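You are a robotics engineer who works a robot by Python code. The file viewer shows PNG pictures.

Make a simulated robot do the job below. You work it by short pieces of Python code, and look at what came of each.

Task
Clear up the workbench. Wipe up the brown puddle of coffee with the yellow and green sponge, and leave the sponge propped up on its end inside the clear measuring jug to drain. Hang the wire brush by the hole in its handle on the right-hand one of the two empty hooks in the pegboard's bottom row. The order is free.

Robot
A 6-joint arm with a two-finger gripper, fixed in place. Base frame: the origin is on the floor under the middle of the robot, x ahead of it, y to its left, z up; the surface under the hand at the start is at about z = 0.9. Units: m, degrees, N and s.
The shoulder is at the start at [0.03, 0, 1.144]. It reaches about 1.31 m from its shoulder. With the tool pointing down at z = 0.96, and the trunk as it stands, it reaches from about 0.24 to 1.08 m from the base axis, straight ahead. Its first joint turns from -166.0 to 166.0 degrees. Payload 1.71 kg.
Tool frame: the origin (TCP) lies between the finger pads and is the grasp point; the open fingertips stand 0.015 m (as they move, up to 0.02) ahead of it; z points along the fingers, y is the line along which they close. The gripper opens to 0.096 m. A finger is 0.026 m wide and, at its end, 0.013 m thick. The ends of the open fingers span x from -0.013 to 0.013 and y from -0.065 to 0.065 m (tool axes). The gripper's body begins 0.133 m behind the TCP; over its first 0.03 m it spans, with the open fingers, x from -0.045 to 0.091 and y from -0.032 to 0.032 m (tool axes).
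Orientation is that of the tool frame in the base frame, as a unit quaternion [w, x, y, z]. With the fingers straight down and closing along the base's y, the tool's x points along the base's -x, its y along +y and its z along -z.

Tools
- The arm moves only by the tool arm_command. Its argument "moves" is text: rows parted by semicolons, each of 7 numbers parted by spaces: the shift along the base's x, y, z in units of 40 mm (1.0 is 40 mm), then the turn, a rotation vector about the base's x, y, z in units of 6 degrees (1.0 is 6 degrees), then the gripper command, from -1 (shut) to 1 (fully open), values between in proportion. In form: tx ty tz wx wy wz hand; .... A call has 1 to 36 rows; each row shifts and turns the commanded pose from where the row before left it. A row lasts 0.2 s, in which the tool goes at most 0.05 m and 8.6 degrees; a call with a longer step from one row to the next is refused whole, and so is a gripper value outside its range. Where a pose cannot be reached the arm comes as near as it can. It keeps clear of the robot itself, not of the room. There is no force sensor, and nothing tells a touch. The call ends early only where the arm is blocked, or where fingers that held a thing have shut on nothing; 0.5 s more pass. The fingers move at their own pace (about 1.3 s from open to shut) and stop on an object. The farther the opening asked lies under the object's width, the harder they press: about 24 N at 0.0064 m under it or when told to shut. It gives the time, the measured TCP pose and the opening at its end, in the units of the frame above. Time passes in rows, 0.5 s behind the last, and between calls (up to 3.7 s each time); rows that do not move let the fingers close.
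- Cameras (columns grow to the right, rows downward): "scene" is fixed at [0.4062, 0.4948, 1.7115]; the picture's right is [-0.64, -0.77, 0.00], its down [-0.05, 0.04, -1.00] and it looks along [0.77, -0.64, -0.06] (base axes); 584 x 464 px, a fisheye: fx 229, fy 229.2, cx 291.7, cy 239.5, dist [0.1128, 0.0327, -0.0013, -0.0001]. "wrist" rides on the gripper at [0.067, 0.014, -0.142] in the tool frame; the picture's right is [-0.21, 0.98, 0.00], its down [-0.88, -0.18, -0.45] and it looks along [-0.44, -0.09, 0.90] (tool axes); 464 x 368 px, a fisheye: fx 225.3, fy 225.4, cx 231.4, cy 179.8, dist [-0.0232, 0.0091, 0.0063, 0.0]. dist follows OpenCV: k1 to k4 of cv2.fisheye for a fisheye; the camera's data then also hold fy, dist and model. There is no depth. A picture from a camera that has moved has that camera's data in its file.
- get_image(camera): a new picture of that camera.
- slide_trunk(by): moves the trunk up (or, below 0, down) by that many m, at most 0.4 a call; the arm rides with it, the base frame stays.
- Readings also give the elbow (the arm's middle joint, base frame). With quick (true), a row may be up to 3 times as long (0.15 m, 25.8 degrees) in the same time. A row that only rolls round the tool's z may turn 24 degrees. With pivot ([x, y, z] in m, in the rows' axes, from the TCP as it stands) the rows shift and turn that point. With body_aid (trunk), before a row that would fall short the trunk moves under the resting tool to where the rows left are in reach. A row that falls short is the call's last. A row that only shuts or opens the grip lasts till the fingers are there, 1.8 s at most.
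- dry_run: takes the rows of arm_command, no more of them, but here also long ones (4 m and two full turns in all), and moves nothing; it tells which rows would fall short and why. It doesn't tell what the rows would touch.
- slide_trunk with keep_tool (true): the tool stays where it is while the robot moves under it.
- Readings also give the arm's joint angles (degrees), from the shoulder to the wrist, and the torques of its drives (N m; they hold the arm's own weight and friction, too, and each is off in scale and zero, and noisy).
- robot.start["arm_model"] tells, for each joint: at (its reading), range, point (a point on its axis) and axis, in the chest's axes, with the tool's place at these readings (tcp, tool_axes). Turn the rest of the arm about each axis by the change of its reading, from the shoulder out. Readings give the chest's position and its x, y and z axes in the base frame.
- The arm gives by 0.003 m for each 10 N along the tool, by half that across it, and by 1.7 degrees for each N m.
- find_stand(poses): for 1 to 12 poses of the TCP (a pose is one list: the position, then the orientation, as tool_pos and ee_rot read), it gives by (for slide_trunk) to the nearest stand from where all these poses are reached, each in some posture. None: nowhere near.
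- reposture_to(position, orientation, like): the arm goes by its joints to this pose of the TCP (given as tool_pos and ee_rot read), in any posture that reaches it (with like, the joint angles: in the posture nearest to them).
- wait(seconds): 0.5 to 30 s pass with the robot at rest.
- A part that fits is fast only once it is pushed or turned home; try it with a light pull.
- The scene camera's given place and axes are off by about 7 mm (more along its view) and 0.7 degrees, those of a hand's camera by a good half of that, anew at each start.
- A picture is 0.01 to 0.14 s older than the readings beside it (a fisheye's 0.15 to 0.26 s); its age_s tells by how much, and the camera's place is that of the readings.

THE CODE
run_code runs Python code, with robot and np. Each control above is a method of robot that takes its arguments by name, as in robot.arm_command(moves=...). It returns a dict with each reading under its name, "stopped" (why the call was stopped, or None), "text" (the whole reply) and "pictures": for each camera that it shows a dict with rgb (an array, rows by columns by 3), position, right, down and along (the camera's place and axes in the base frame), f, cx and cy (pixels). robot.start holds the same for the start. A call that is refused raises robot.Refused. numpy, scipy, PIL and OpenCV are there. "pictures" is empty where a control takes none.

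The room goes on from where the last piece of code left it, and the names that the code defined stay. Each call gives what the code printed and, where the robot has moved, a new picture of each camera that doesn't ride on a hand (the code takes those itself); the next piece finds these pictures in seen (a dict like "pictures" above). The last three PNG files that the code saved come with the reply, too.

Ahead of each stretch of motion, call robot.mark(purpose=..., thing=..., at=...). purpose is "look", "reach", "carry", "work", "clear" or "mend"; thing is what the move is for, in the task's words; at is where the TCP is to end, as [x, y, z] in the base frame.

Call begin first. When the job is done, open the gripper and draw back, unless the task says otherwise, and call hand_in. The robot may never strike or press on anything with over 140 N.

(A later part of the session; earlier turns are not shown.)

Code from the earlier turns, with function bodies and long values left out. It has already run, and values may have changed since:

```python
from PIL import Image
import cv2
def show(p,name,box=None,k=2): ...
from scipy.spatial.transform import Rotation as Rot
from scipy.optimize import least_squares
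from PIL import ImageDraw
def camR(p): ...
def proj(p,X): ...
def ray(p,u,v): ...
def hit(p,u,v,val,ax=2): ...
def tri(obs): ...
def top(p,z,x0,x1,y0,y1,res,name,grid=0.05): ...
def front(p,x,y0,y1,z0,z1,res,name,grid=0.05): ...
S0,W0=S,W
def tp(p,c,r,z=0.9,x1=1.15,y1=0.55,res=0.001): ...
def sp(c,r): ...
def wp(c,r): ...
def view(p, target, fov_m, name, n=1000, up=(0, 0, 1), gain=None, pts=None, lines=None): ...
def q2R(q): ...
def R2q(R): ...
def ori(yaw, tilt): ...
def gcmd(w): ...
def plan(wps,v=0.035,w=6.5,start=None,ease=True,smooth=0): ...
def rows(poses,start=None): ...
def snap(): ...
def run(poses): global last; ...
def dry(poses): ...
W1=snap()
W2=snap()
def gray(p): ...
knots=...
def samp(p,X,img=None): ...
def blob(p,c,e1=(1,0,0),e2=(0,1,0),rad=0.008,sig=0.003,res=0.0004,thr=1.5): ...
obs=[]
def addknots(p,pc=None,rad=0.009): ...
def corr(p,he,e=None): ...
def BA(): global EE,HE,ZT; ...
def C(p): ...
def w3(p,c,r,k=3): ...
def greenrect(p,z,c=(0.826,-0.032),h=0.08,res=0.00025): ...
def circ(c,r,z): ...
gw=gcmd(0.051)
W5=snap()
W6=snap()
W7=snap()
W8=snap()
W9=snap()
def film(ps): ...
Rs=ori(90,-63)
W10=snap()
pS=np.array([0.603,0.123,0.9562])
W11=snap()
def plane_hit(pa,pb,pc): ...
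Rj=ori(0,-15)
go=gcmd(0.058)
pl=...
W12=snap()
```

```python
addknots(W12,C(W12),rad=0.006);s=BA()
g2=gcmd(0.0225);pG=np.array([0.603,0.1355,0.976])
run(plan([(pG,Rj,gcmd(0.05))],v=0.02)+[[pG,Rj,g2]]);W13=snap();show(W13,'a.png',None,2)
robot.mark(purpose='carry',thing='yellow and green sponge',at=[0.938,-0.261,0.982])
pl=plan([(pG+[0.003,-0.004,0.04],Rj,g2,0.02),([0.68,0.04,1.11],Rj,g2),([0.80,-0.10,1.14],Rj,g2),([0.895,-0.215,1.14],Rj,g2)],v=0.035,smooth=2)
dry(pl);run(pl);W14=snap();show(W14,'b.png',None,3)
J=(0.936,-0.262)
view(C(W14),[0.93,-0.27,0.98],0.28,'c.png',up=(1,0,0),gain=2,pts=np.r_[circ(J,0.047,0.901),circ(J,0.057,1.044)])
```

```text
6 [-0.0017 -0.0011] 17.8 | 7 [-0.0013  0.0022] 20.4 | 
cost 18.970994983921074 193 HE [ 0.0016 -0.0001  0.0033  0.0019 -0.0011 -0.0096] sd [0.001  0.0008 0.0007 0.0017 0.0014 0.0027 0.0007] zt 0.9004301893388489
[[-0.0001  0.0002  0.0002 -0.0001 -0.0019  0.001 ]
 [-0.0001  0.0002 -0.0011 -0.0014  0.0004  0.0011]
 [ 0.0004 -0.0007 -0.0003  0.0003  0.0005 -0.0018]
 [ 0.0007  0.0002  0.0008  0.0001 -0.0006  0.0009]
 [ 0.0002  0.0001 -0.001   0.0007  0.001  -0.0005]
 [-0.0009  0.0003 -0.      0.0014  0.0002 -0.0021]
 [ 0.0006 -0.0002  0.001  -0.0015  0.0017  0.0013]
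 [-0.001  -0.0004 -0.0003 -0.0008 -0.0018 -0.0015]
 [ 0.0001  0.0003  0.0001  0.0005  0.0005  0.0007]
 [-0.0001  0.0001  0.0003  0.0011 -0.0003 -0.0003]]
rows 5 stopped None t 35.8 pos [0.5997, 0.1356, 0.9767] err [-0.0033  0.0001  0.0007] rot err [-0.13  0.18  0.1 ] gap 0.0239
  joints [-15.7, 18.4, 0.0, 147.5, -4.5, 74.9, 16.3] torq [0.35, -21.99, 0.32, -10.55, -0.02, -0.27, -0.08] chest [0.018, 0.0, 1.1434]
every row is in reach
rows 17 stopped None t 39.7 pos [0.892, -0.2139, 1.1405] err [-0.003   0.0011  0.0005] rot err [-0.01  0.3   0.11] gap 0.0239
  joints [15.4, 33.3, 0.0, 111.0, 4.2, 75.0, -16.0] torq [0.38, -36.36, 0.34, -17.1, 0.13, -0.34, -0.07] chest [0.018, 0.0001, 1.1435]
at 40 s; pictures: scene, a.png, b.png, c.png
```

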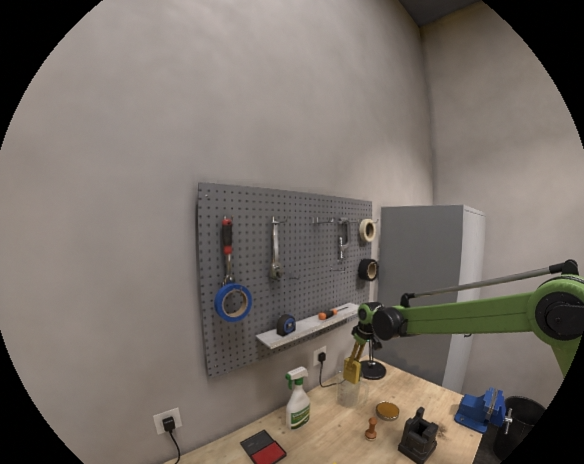

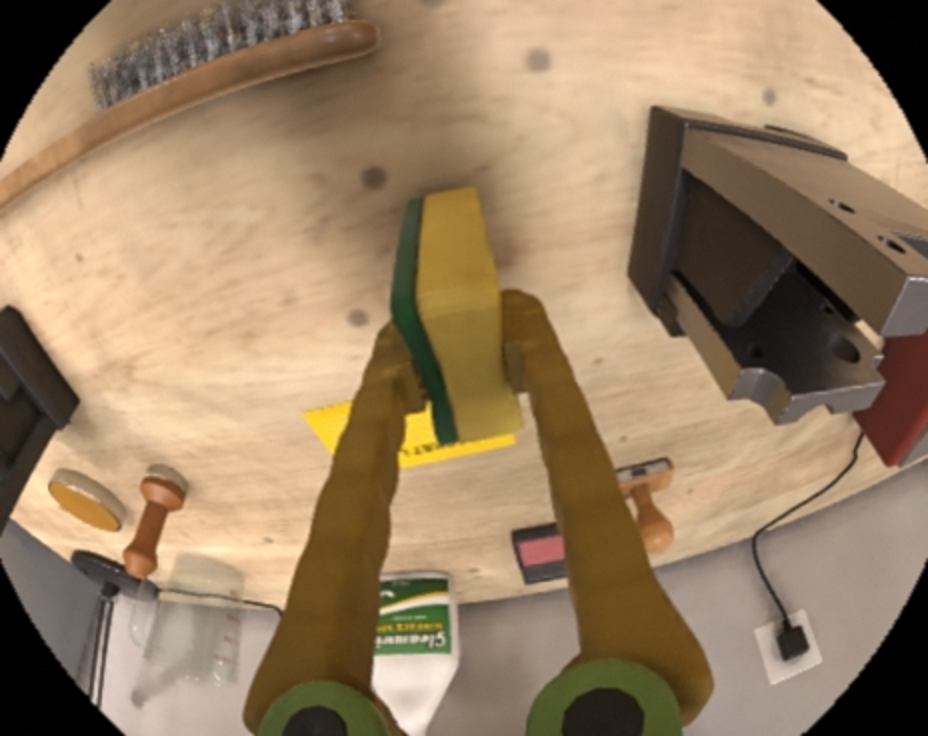

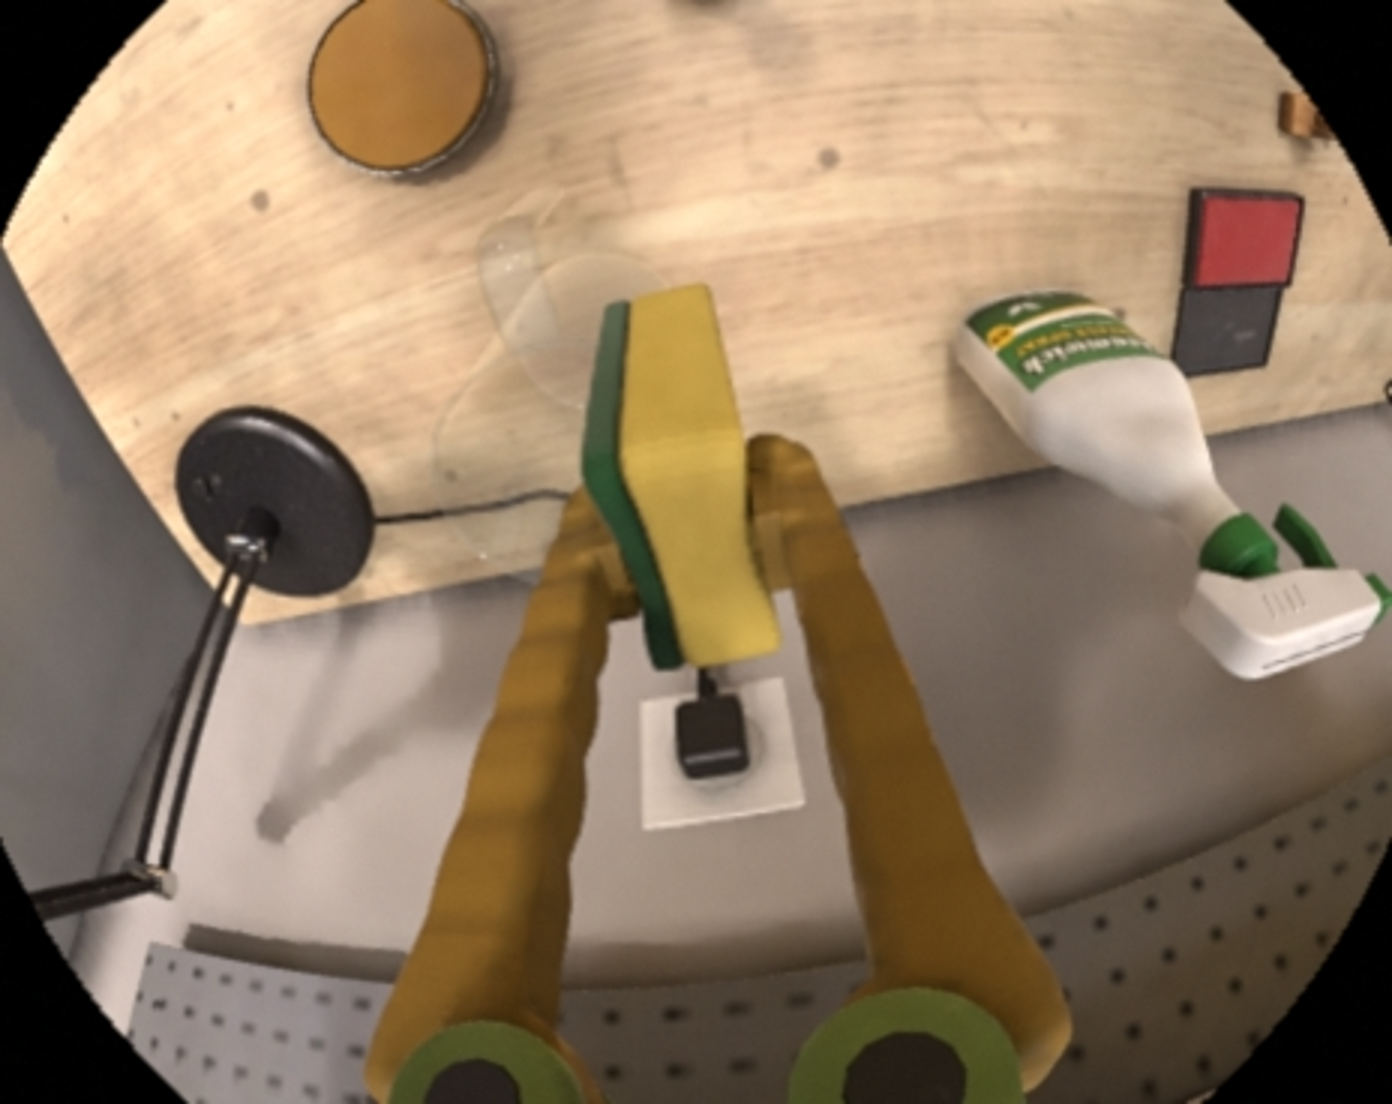

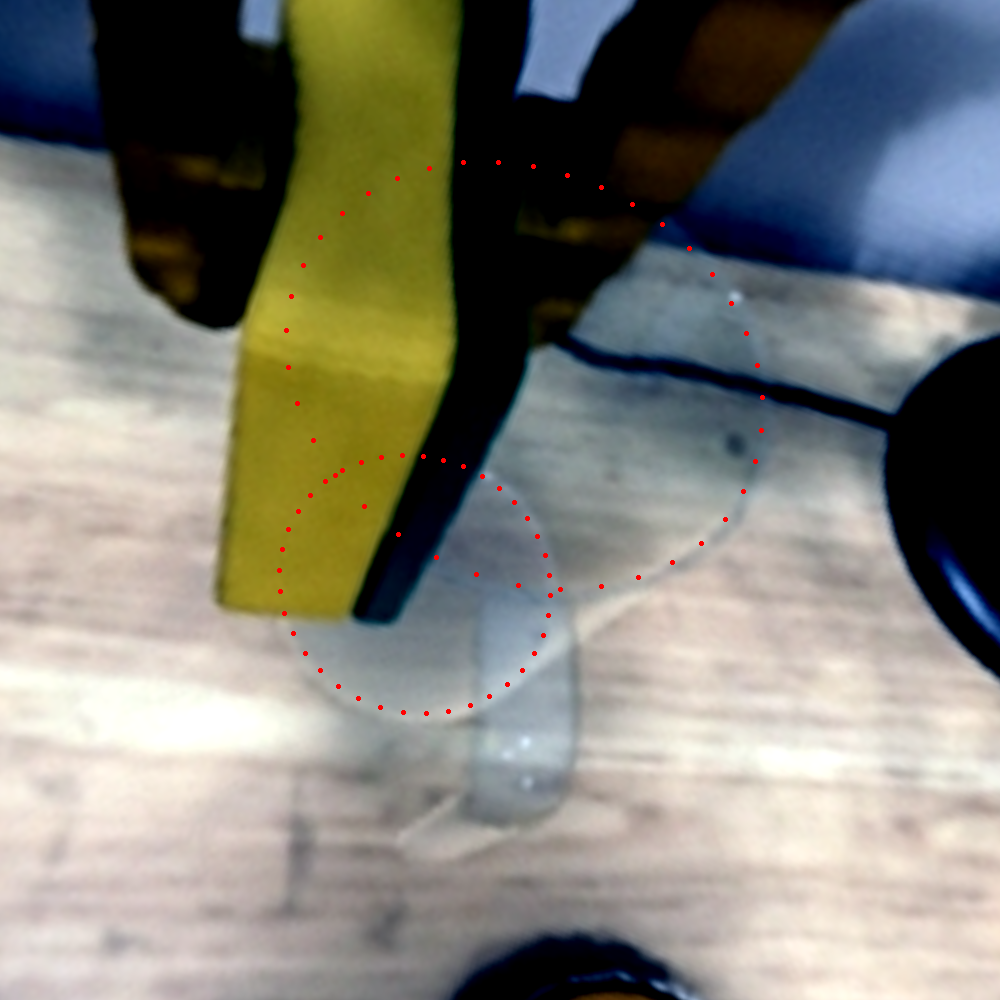

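```python
addknots(W14,C(W14),rad=0.006)
pJ=np.array([0.941,-0.2635,0.9785])
pl=plan([([0.937,-0.26,1.137],Rj,g2),([0.941,-0.2635,1.11],Rj,g2),([0.941,-0.2635,1.0],Rj,g2),(pJ,Rj,g2,0.01)],v=0.022,smooth=1)
run(pl);W15=snap();show(W15,'b.png',None,3)
S1=robot.get_image(camera='scene')['pictures']['scene'];view(S1,[0.93,-0.29,1.0],0.3,'a.png',n=700)
```

```text
7 [0.0022 0.0021] 24.1 | 10 [-0.0036  0.0025] 2.7 | 
rows 13 stopped None t 42.7 pos [0.9371, -0.2616, 0.9803] err [-0.0039  0.0019  0.0018] rot err [-0.36  0.3   0.07] gap 0.0239
  joints [17.6, 48.0, 0.0, 121.5, 4.7, 75.0, -18.3] torq [-0.12, -41.25, 0.26, -15.63, 0.21, -0.21, -0.06] chest [0.0182, -0.0001, 1.1435]
at 43 s; pictures: scene, b.png, a.png
```

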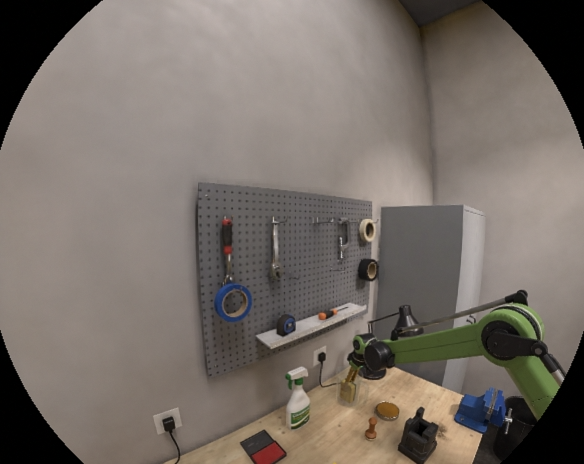

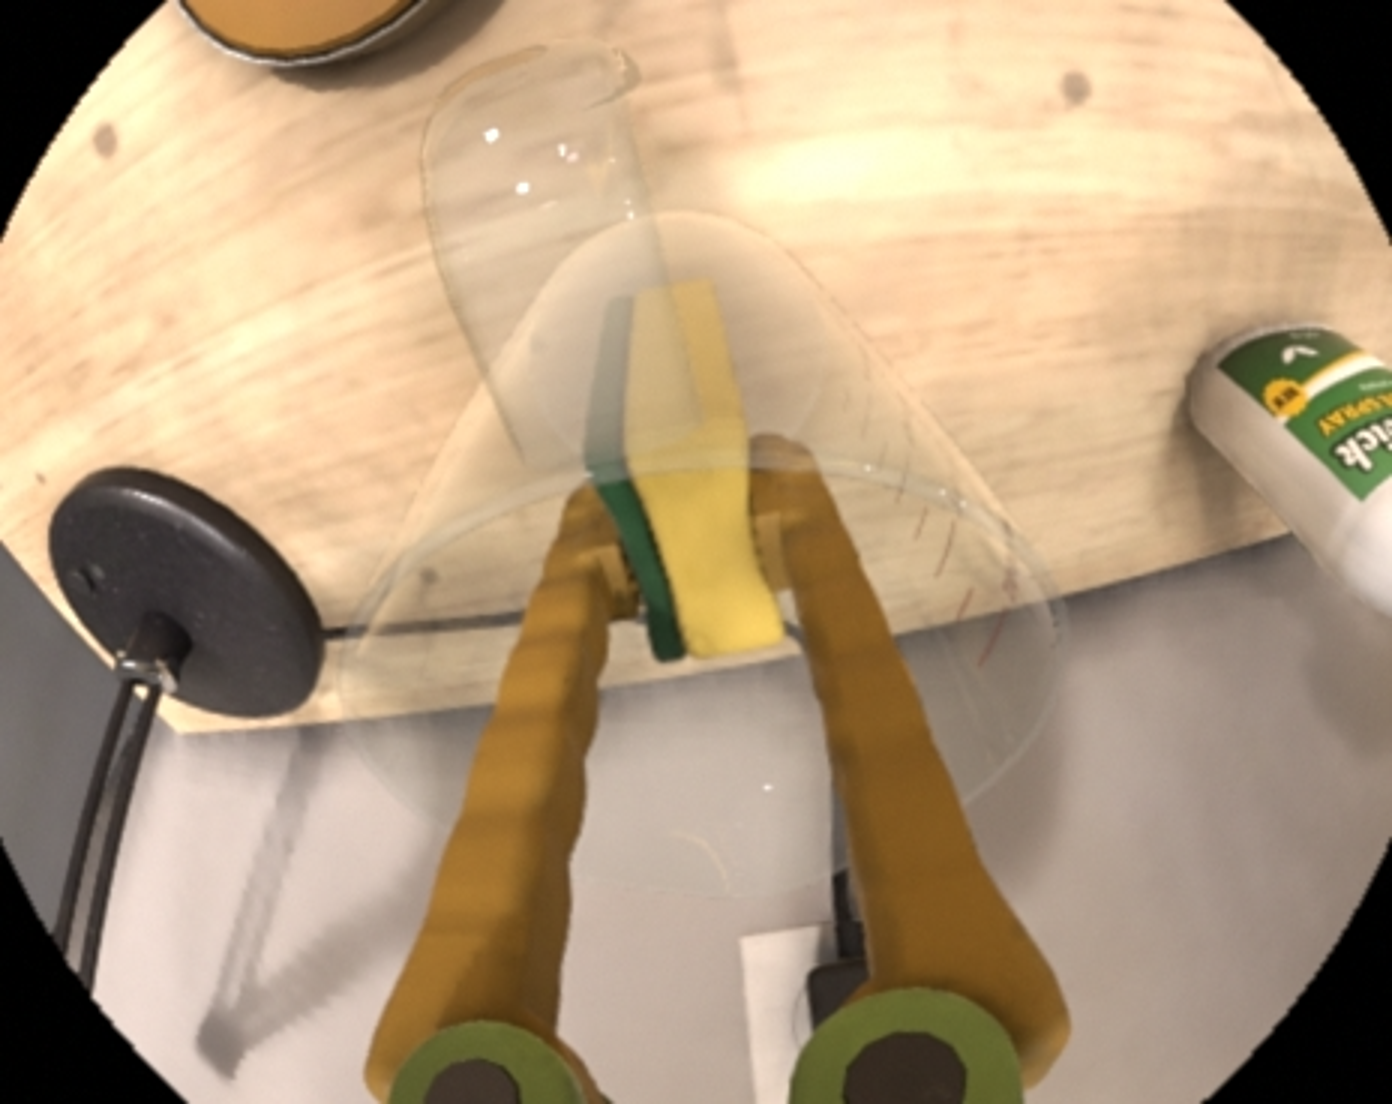

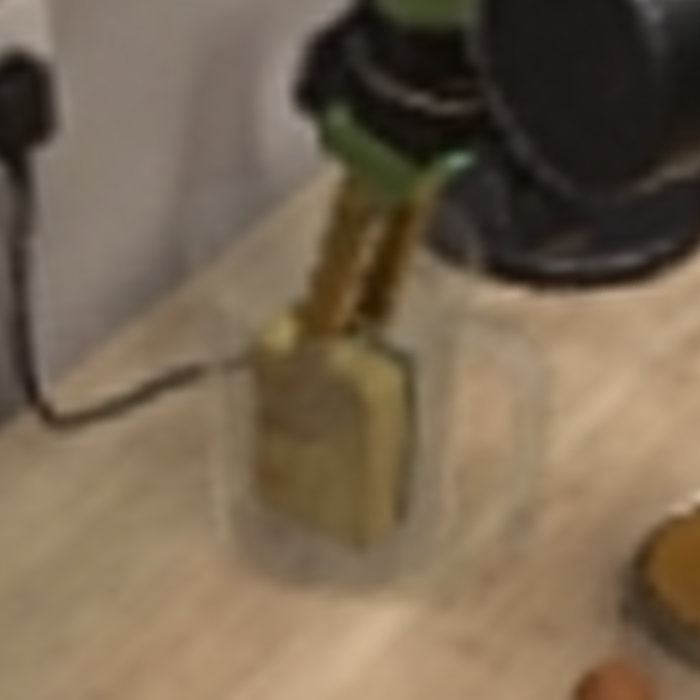

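```python
robot.mark(purpose='clear',thing='yellow and green sponge',at=[0.925,-0.262,1.085])
g3=gcmd(0.044)
run([[pJ,Rj,g3]]+plan([(pJ+[0,0,0.05],Rj,g3,0.02),([0.927,-0.2635,1.09],Rj,g3)],v=0.03,start={'p':pJ,'R':Rj,'g':g3}));W16=snap();show(W16,'b.png',None,3)
S2=robot.get_image(camera='scene')['pictures']['scene'];view(S2,[0.93,-0.29,1.0],0.3,'a.png',n=700)
```

```text
rows 7 stopped None t 45.1 pos [0.9243, -0.2617, 1.0905] err [-0.0027  0.0018  0.0005] rot err [-0.36  0.3   0.07] gap 0.0435
  joints [17.9, 40.5, 0.0, 112.5, 4.8, 75.0, -18.6] torq [0.34, -39.99, 0.3, -16.77, 0.25, -0.35, -0.11] chest [0.0184, -0.0001, 1.1434]
at 45 s; pictures: scene, b.png, a.png
```

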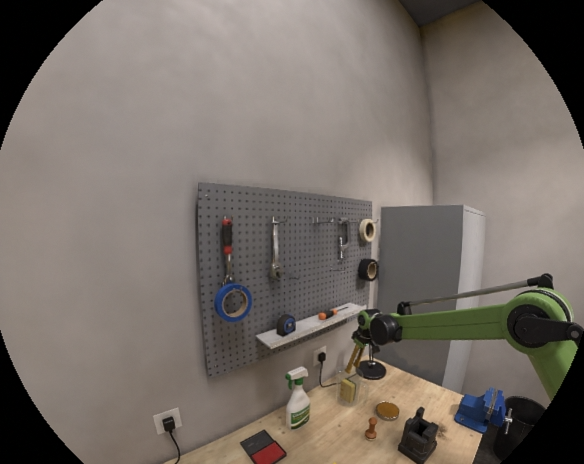

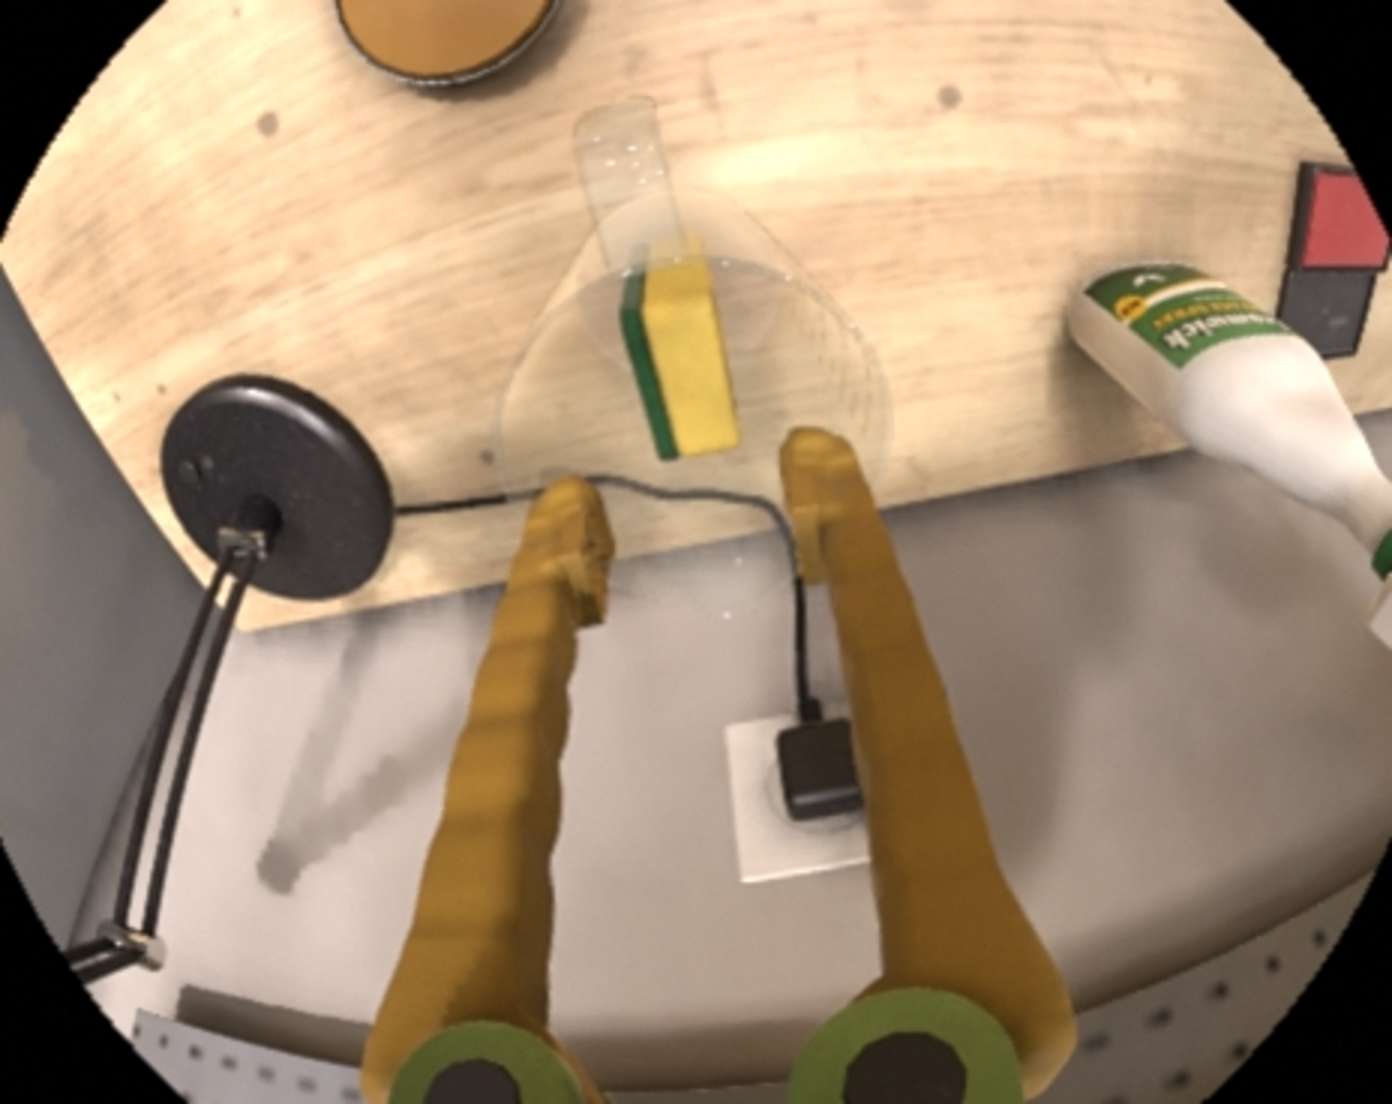

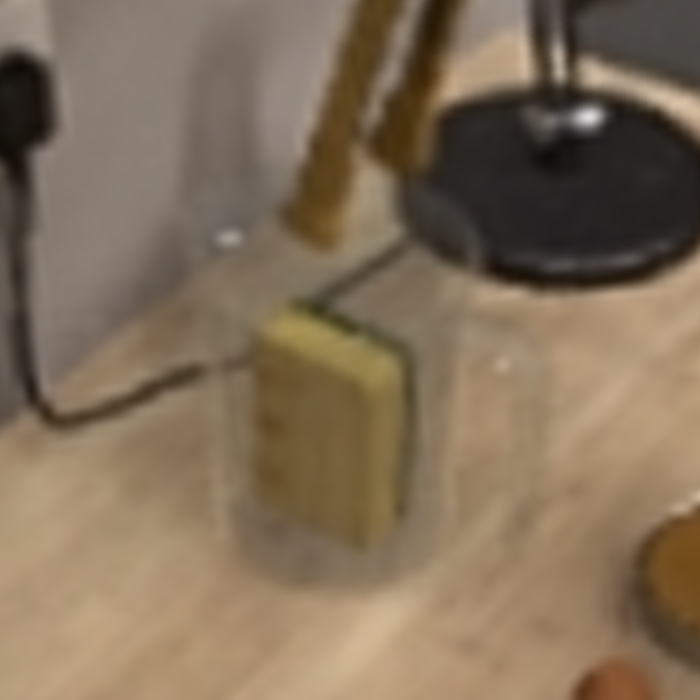

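```python
obs=[o for o in obs if not (o[0] is W14 and o[1]==('k',10))]
ims=[]
for p in (W0,W1,W14,W16,W10):
    front(C(p),1.075,-0.65,0.35,1.18,1.40,0.0008,'tmp.jpg');ims.append(np.array(Image.open('tmp.jpg')))
Image.fromarray(np.vstack(ims)).save('a.png')
print(tri([w3(W2,821,68),w3(W5,880,122,2),w3(W6,959,179),w3(W7,1305,181),w3(W8,956,196)]))
ub=np.array([-0.075,-1,0]);ub/=np.linalg.norm(ub);nb=np.array([ub[1],-ub[0],0])
def planeview(p,o,e1,e2,w,h,res):
    a=(np.arange(int(w/res))*res-w/2);b=(np.arange(int(h/res))*res-h/2)
    X=np.array(o)+a[None,:,None]*np.array(e1)+b[:,None,None]*np.array(e2);uv=proj(p,X).astype(np.float32)
    return cv2.remap(np.asarray(p['rgb']).astype(np.uint8),uv[...,0],uv[...,1],cv2.INTER_CUBIC)
H0=tri([w3(W2,821,68),w3(W5,880,122,2),w3(W6,959,179),w3(W7,1305,181),w3(W8,956,196)])[0]
ims=[planeview(C(p),H0-0.12*ub,ub,[0,0,-1],0.3,0.05,0.0002) for p in (W2,W5,W6,W7,W8,W10)]
Image.fromarray(np.vstack(ims)).save('b.png')
ims=[]
for p in (W1,W12,W13,W8):
    top(C(p),0.915,0.43,0.51,-0.16,0.14,0.00025,'tmp.jpg',0.02);ims.append(np.array(Image.open('tmp.jpg')))
Image.fromarray(np.vstack(ims)).save('c.png')
```

```text
(array([ 0.4755, -0.127 ,  0.9165]), [array([-0.2, -0.5]), array([ 0.1, -0. ]), array([ 0.4, -0.2]), array([-0. , -0.3]), array([-0.9,  1.7])])
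at 45 s; pictures: a.png, b.png, c.png
```

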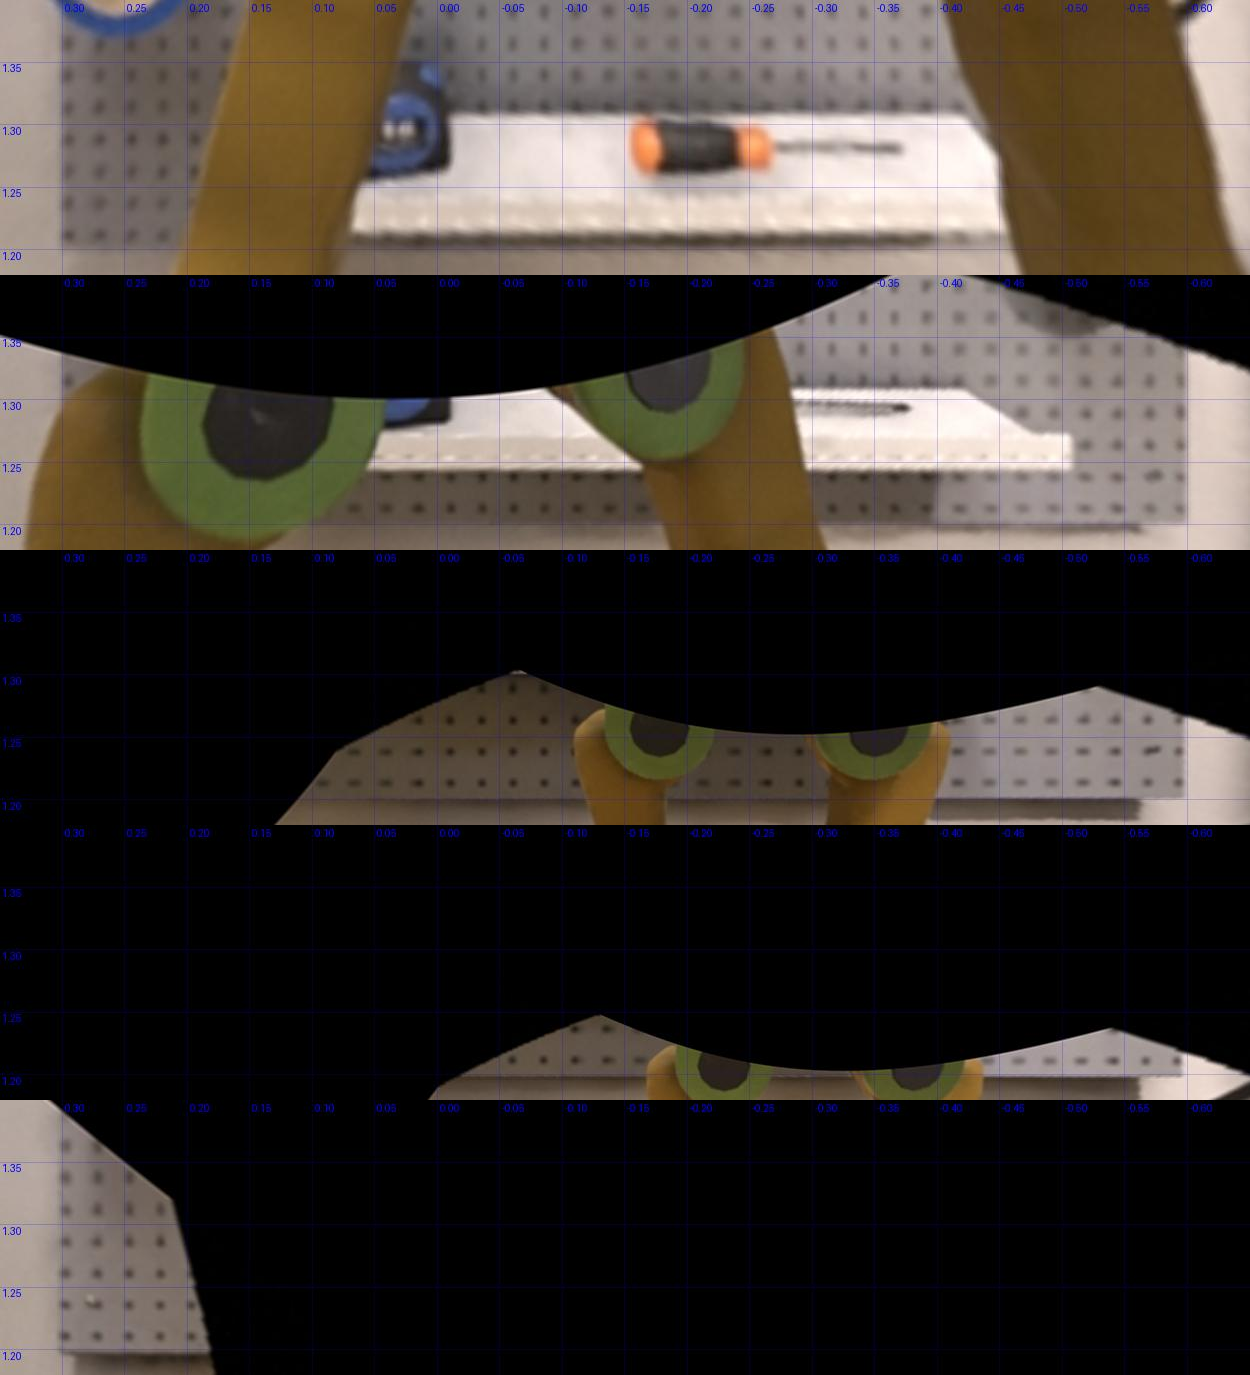

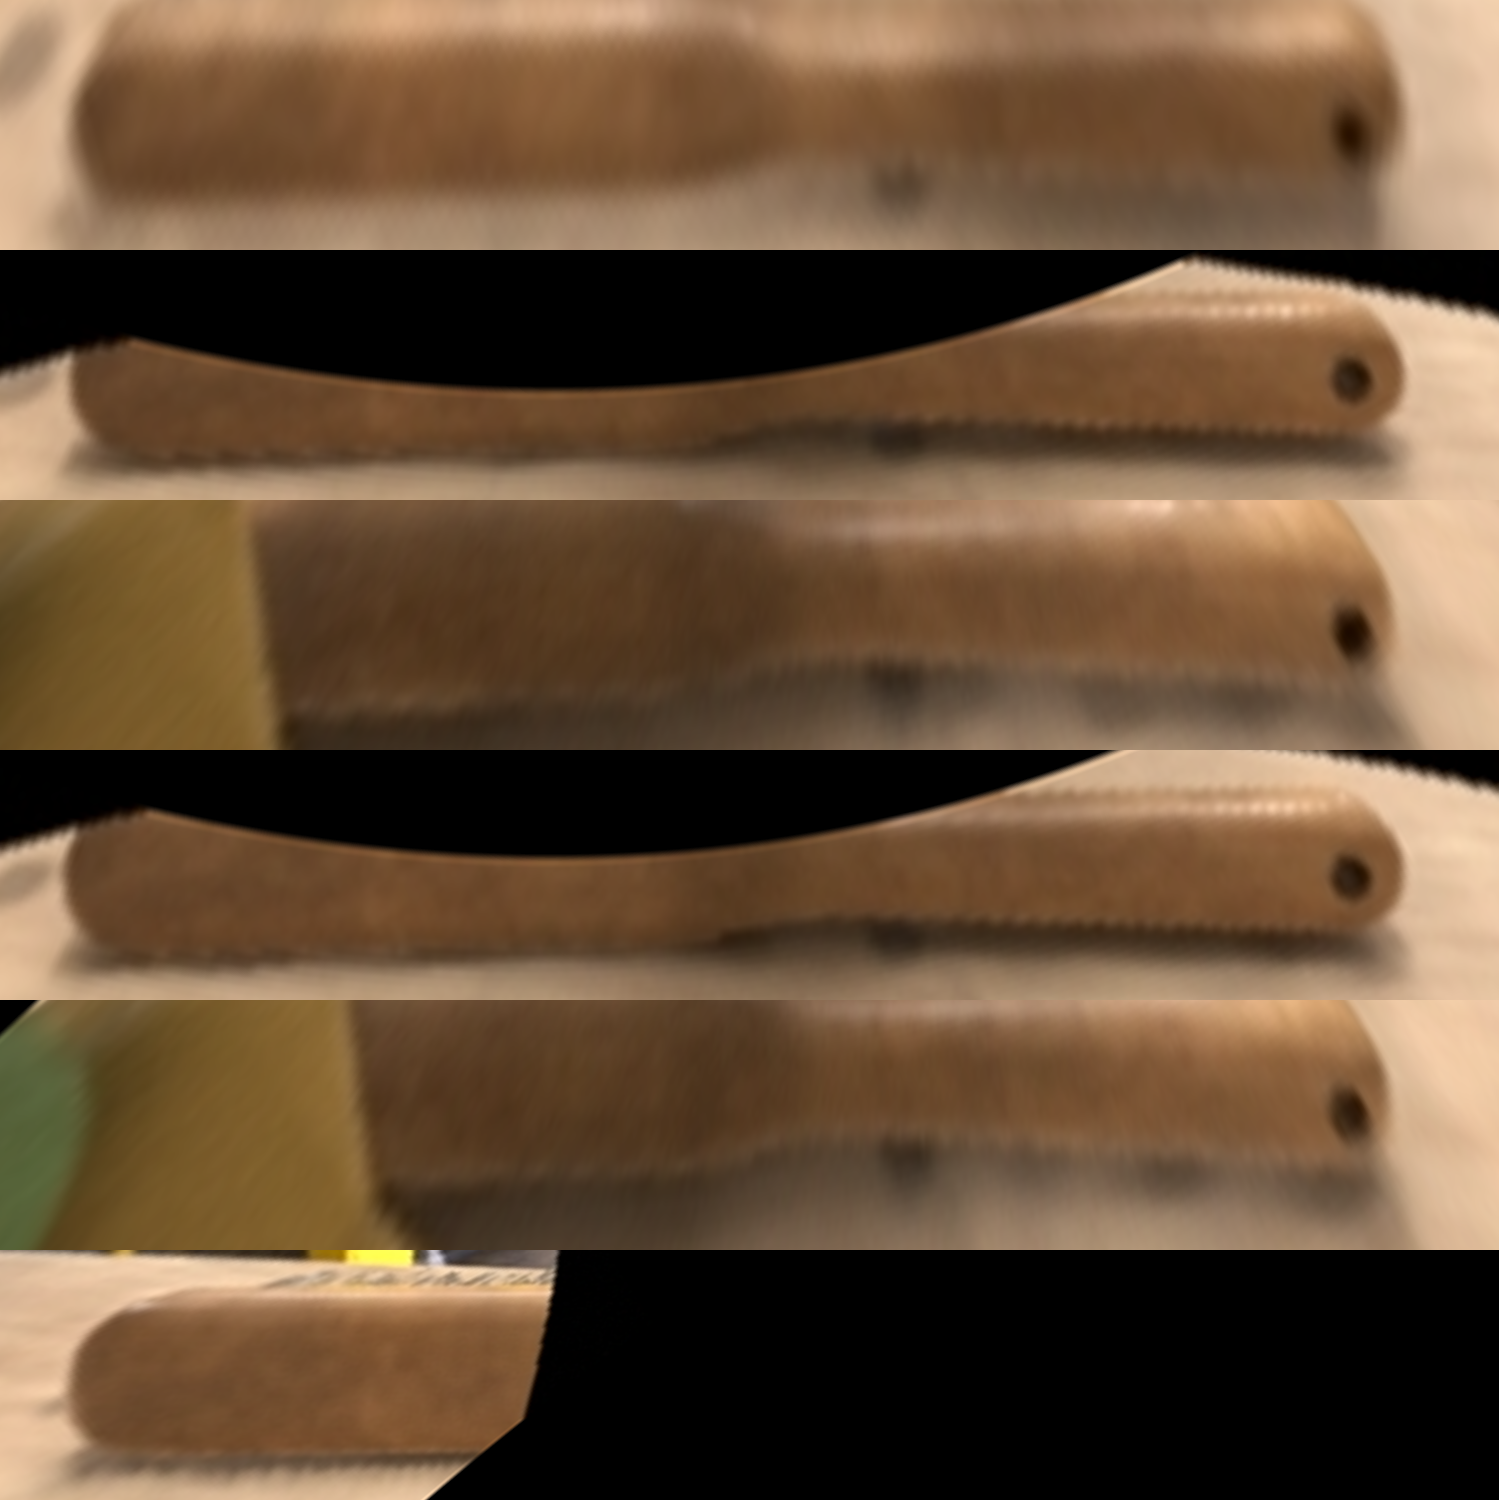

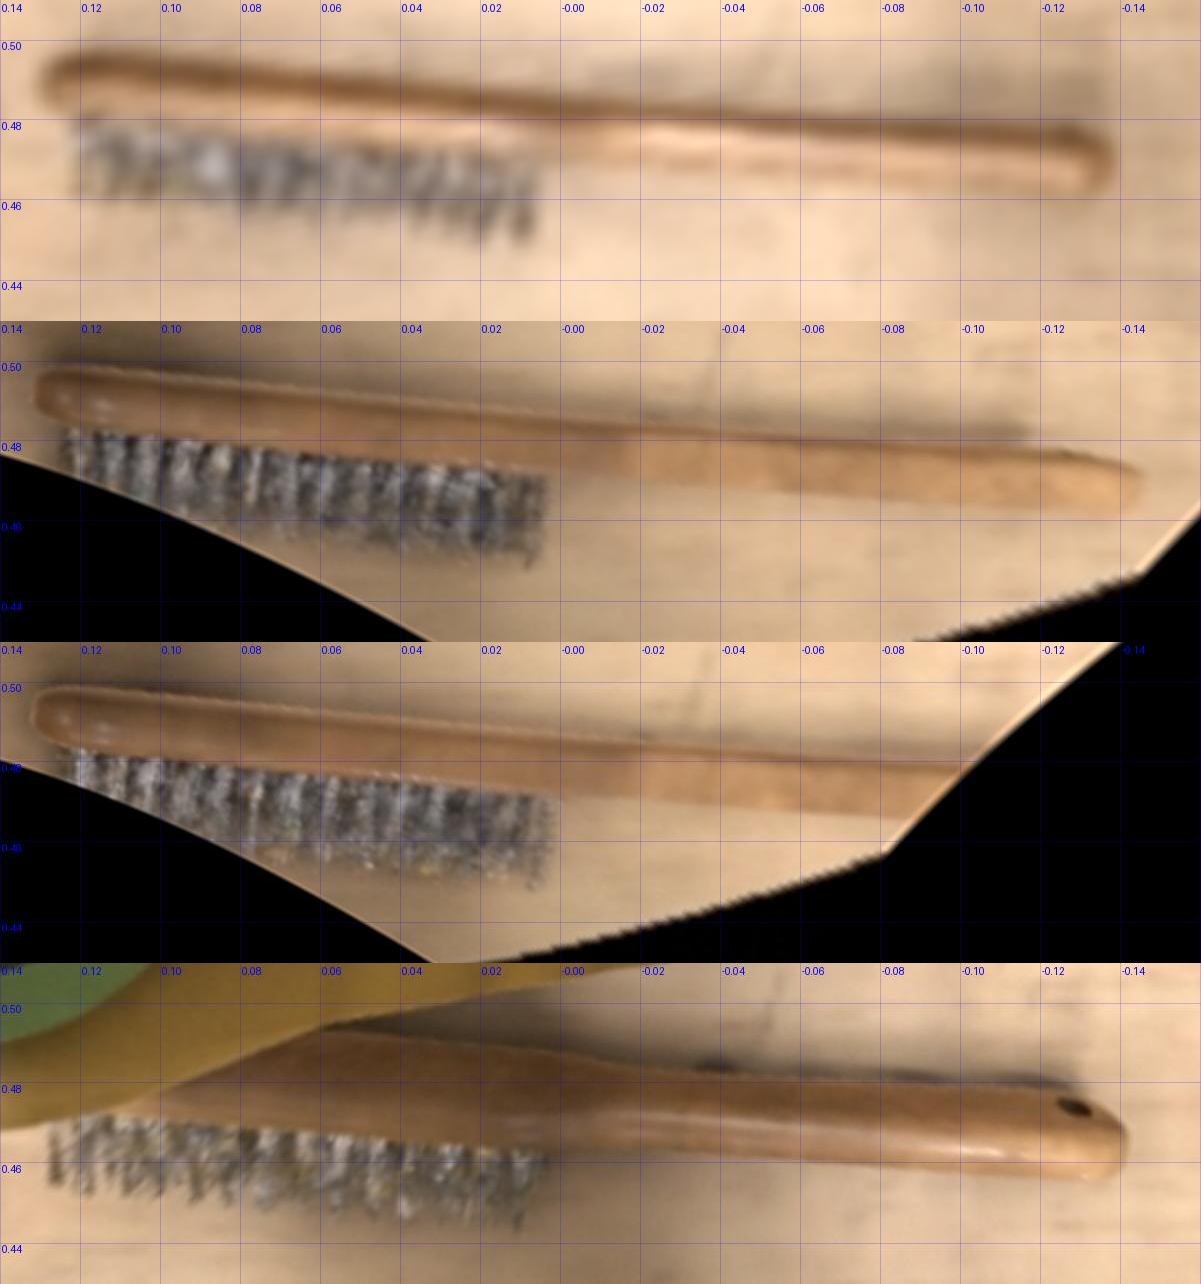

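```python
PB=np.array([1.075,-0.2627,1.2115]);PIT=0.0254
def hole(i,j,pb=None): pb=PB if pb is None else pb; return np.array([pb[0],pb[1]+i*PIT,pb[2]+j*PIT])
def addholes(p,pc,rad=0.007,maxd=1.2,verbose=True):
    global obs
    obs=[o for o in obs if not (o[0] is p and o[1][0]=='h')]
    rgb=np.asarray(p['rgb']).astype(float);H,Wd=rgb.shape[:2];L=[]
    for i in range(-12,22):
        for j in range(0,24):
            X=hole(i,j);u,v=proj(pc,X);d=X-pc['position']
            if not(8<u<Wd-8 and 8<v<H-8) or d@pc['along']<0.3*np.linalg.norm(d) or np.linalg.norm(d)>maxd or d[0]/np.linalg.norm(d)<0.35: continue
            c=rgb[int(v)-3:int(v)+4,int(u)-3:int(u)+4].mean((0,1))
            if c[2]<0.6*c[0] or c[2]>1.2*c[0] or c.mean()<45: continue
            b=blob(pc,X,(0,1,0),(0,0,1),rad=rad,sig=0.003,res=0.0005,thr=4)
            if b and b[3]<0.07: L.append((p,('h',i,j),b[1],b[0]-X))
    if not L: print('none');return
    D=np.array([l[3] for l in L]);m=np.median(D,0);ok=np.linalg.norm(D-m,axis=1)<0.004
    obs+=[l[:3] for l,k in zip(L,ok) if k];print(ok.sum(),m,D[ok].std(0))
for p in (W0,W1,W10,W14,W16): addholes(p,C(p))
for p in (W15,W16): addknots(p,C(p),rad=0.005)
obs=[o for o in obs if not ((o[0] is W15 or o[0] is W16) and o[1]==('k',10))]
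SE=np.zeros(6)
def BA():
    global HE,ZT,EE,PB,KK
    ps=[];[ps.append(o[0]) for o in obs if not any(o[0] is q for q in ps)]
    K=len(knots);data=[]
    for p in ps:
        ok=[o for o in obs if o[0] is p and o[1][0]=='k'];oh=[o for o in obs if o[0] is p and o[1][0]=='h']
        data.append((np.array([o[1][1] for o in ok],int),np.array([[0,o[1][1]*PIT,o[1][2]*PIT] for o in oh]).reshape(-1,3),np.array([o[2] for o in ok+oh])))
    def f(x):
        he=x[:6];zt=x[6];pb=x[7:10];kk=x[10:10+2*K].reshape(-1,2);E=x[10+2*K:].reshape(-1,6)
        r=[he[:3]/0.003,he[3:]/0.006,[(zt-0.9)/0.01],(kk-knots).ravel()/0.05,E[:,:3].ravel()/0.0007,E[:,3:].ravel()/0.002]
        for i,p in enumerate(ps):
            q=corr(p,he,E[i]);ki,hh,uv=data[i]
            X=np.r_[np.c_[kk[ki],np.full(len(ki),zt)],hh+pb];r.append((proj(q,X)-uv).ravel()/0.2)
        return np.concatenate(r)
    s=least_squares(f,np.r_[HE,ZT,PB,knots.ravel(),np.concatenate([p.get('e',np.zeros(6)) for p in ps])],loss='soft_l1',f_scale=2,x_scale=0.001)
    sd=np.sqrt(np.diag(np.linalg.inv(s.jac.T@s.jac)))
    HE=s.x[:6];ZT=s.x[6];PB=s.x[7:10];KK=s.x[10:10+2*K].reshape(-1,2);EE=s.x[10+2*K:].reshape(-1,6)
    print('cost',s.cost,len(s.fun),'HE',HE,'zt',ZT,'PB',PB,'sd',sd[:10],'EE rms',EE.std(0))
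    for i,p in enumerate(ps): p['e']=EE[i]
    return s
s=BA()
# scene camera: start from a few hand-picked points, then the hole grid
def fp(p,c,r): return proj(p,[1.09,0.35-c*0.0008,1.9-r*0.0008])
man=[(hole(22,0),fp(S0,88,854)),(hole(22,23),fp(S0,88,98)),(hole(10,23),fp(S0,487,96)),(hole(10,8),fp(S0,487,592)),([*KK[7],ZT],tp(S0,690,288)[1:]),([*KK[6],ZT],tp(S0,496,162)[1:]),([*KK[9],ZT],tp(S0,992,730)[1:]),([*KK[8],ZT],tp(S0,1008,365)[1:])]
def fitS(L):
    X=np.array([l[0] for l in L]);uv=np.array([l[1] for l in L])
    s=least_squares(lambda e:np.r_[(proj(corr(S0,e),X)-uv).ravel()/0.3,e[:3]/0.01,e[3:]/0.012],SE,loss='soft_l1',x_scale=0.001);print(s.x,s.cost,len(L));return s.x
SE=fitS(man)
for it in range(2):
    addholes(S0,corr(S0,SE));so=[o for o in obs if o[0] is S0];obs=[o for o in obs if o[0] is not S0]
    SE=fitS(man[4:]+[(hole(*o[1][1:]),o[2]) for o in so])
def CS(p): return corr(p,SE)
def side(p,y,x0,x1,z0,z1,res,grid=0.01,gain=None,lines=None):
    a=planeview(p,[(x0+x1)/2,y,(z0+z1)/2],[-1,0,0],[0,0,-1],x1-x0,z1-z0,res)
    if gain: a=np.clip((a-np.median(a,axis=(0,1)))*gain+128,0,255).astype(np.uint8)
    im=Image.fromarray(a);d=ImageDraw.Draw(im,'RGBA')
    if grid:
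        for z in np.arange(np.ceil(z0/grid)*grid,z1,grid):
            r=(z1-z)/res;d.line([(0,r),(im.width,r)],fill=(0,0,255,50));d.text((2,r),f'{z:.3f}',fill=(0,0,255))
        for x in np.arange(np.ceil(x0/grid)*grid,x1,grid):
            c=(x1-x)/res;d.line([(c,0),(c,im.height)],fill=(0,0,255,50));d.text((c+2,2),f'{x:.3f}',fill=(0,0,255))
    if lines is not None:
        o=np.asarray(p['position'])
        for l in lines:
            l=np.array(l);l=o+(l-o)*((y-o[1])/(l[:,1]-o[1]))[:,None]
            d.line([((x1-q[0])/res,(z1-q[2])/res) for q in l],fill=(255,0,0,200))
    return im
Savg=dict(S0);Savg['rgb']=np.mean([np.asarray(q['rgb'],float) for q in (S0,S1,S2,seen['scene'])],0)
a=side(CS(Savg),PB[1],0.96,1.10,1.47,1.55,0.00015,gain=3);b=side(C(W0),PB[1],0.96,1.10,1.47,1.55,0.00015,gain=3)
Image.fromarray(np.vstack([a,b])).save('a.png')
front(CS(Savg),PB[0],-0.6,0.35,1.2,1.85,0.0008,'b.png')
```

```text
164 [ 0.     -0.0006  0.0019] [0.     0.0007 0.0006]
52 [ 0.     -0.0015  0.0021] [0.     0.0005 0.0005]
16 [ 0.      0.002  -0.0008] [0.     0.0005 0.0004]
37 [ 0.     -0.0004  0.0025] [0.     0.0007 0.0005]
7 [0.     0.0012 0.0005] [0.     0.0007 0.0003]
7 [-0.0017  0.0034] 25.1 | 
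7 [0.0016 0.0028] 24.8 | 
cost 199.493077589498 769 HE [ 0.0017  0.0012  0.0028  0.0006  0.0001 -0.0092] zt 0.9009992340279536 PB [ 1.0748 -0.2631  1.2137] sd [0.0005 0.0005 0.0006 0.0011 0.0008 0.0007 0.0006 0.0005 0.0005 0.0007] EE rms [0.0008 0.0004 0.0009 0.0017 0.0017 0.0009]
[-0.0027  0.0111  0.0077  0.0104  0.0151  0.0054] 5.203841736286099 8
454 [0.     0.0006 0.0009] [0.     0.0009 0.001 ]
[-0.0031  0.0078  0.0094  0.0149  0.0141  0.0045] 91.36672422424157 458
455 [0. 0. 0.] [0.     0.0009 0.0005]
[-0.003   0.0078  0.0094  0.0149  0.0142  0.0045] 94.72374998110342 459
at 45 s; pictures: a.png, b.png
```

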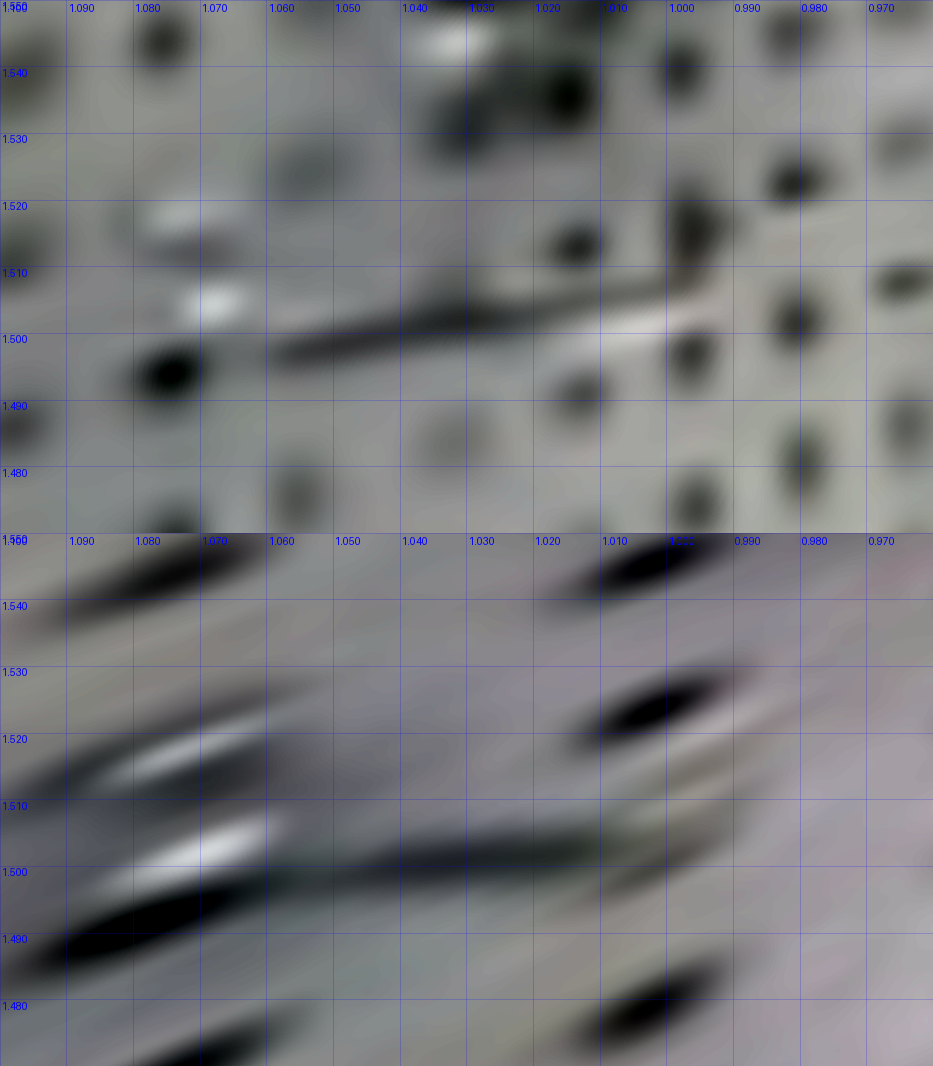

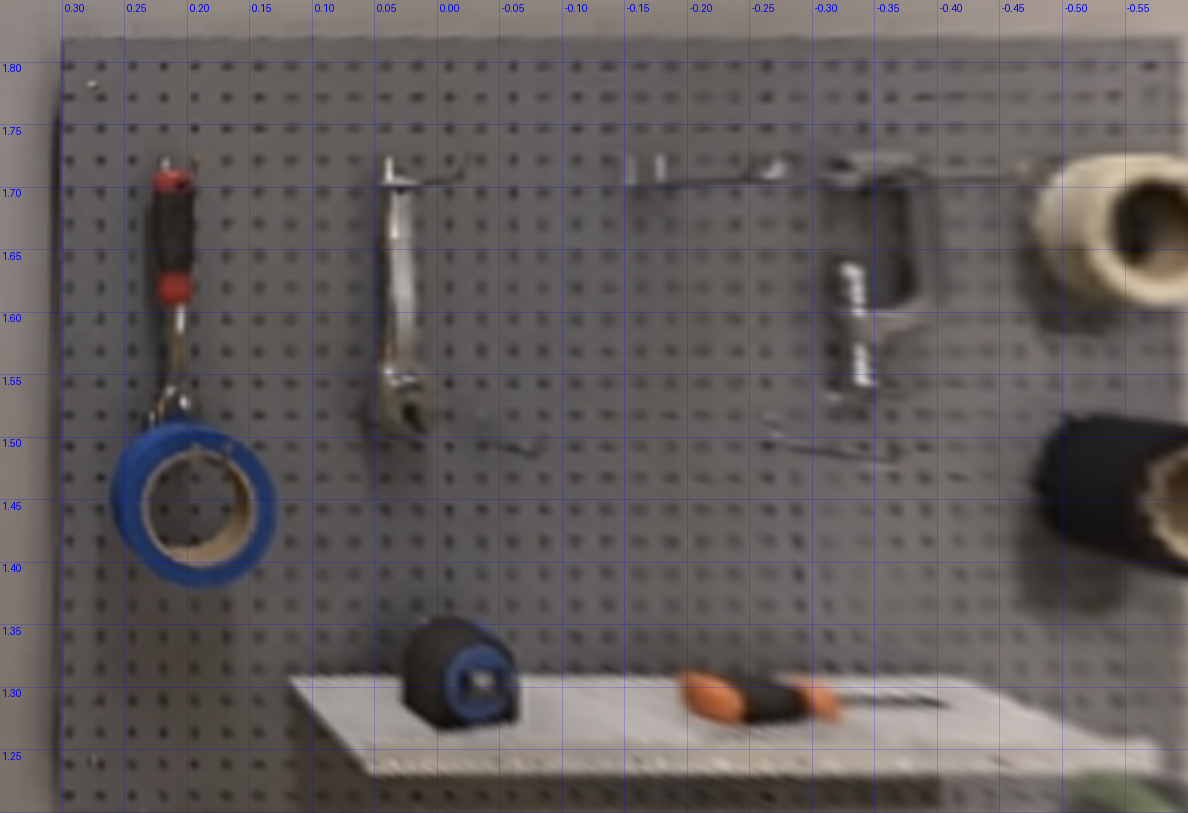

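```python
def hang(a,psi=6.):
    a=np.radians(a);u=np.array([np.sin(a),0,np.cos(a)]);n=np.array([-np.cos(a),0,np.sin(a)])
    return Rot.from_euler('z',psi,degrees=True)*Rot.from_matrix(np.stack([u,n,np.cross(u,n)],1))
print(hang(12).as_matrix())
H0=tri([w3(W2,821,68),w3(W5,880,122,2),w3(W7,1305,181),w3(W6,959,179)]);print(H0);H0=H0[0]
Rb=ori(85.5,0);ub=Rb.apply([1,0,0]);nb=Rb.apply([0,1,0]);OFF=np.array([-0.003,0.0013,0.001])
gB=H0+0.006*nb-0.09*ub;gB[2]=0.9245;print(gB)
ht=np.array([0.09,0,0.009])
def tcp_for(hp,R): return np.array(hp)-R.apply(ht)
dry([(gB+[0,0,0.06],Rb,0),(gB,Rb,0),(gB+[0,0,0.1],Rb,0),([0.7,-0.1,1.3],Rot.from_rotvec(0.5*(hang(60)*Rb.inv()).as_rotvec())*Rb,0),(tcp_for([0.98,-0.263,1.54],hang(60)),hang(60),0),(tcp_for([1.01,-0.263,1.503],hang(12)),hang(12),0)])
```

```text
[[ 0.2068 -0.9728  0.1045]
 [ 0.0217 -0.1022 -0.9945]
 [ 0.9781  0.2079  0.    ]]
(array([ 0.4767, -0.1257,  0.9171]), [array([-0. , -0.3]), array([0.1, 0.3]), array([-0., -0.]), array([-0.4,  0.1])])
[ 0.4778 -0.0356  0.9245]
every row is in reach
at 45 s; pictures: scene
```

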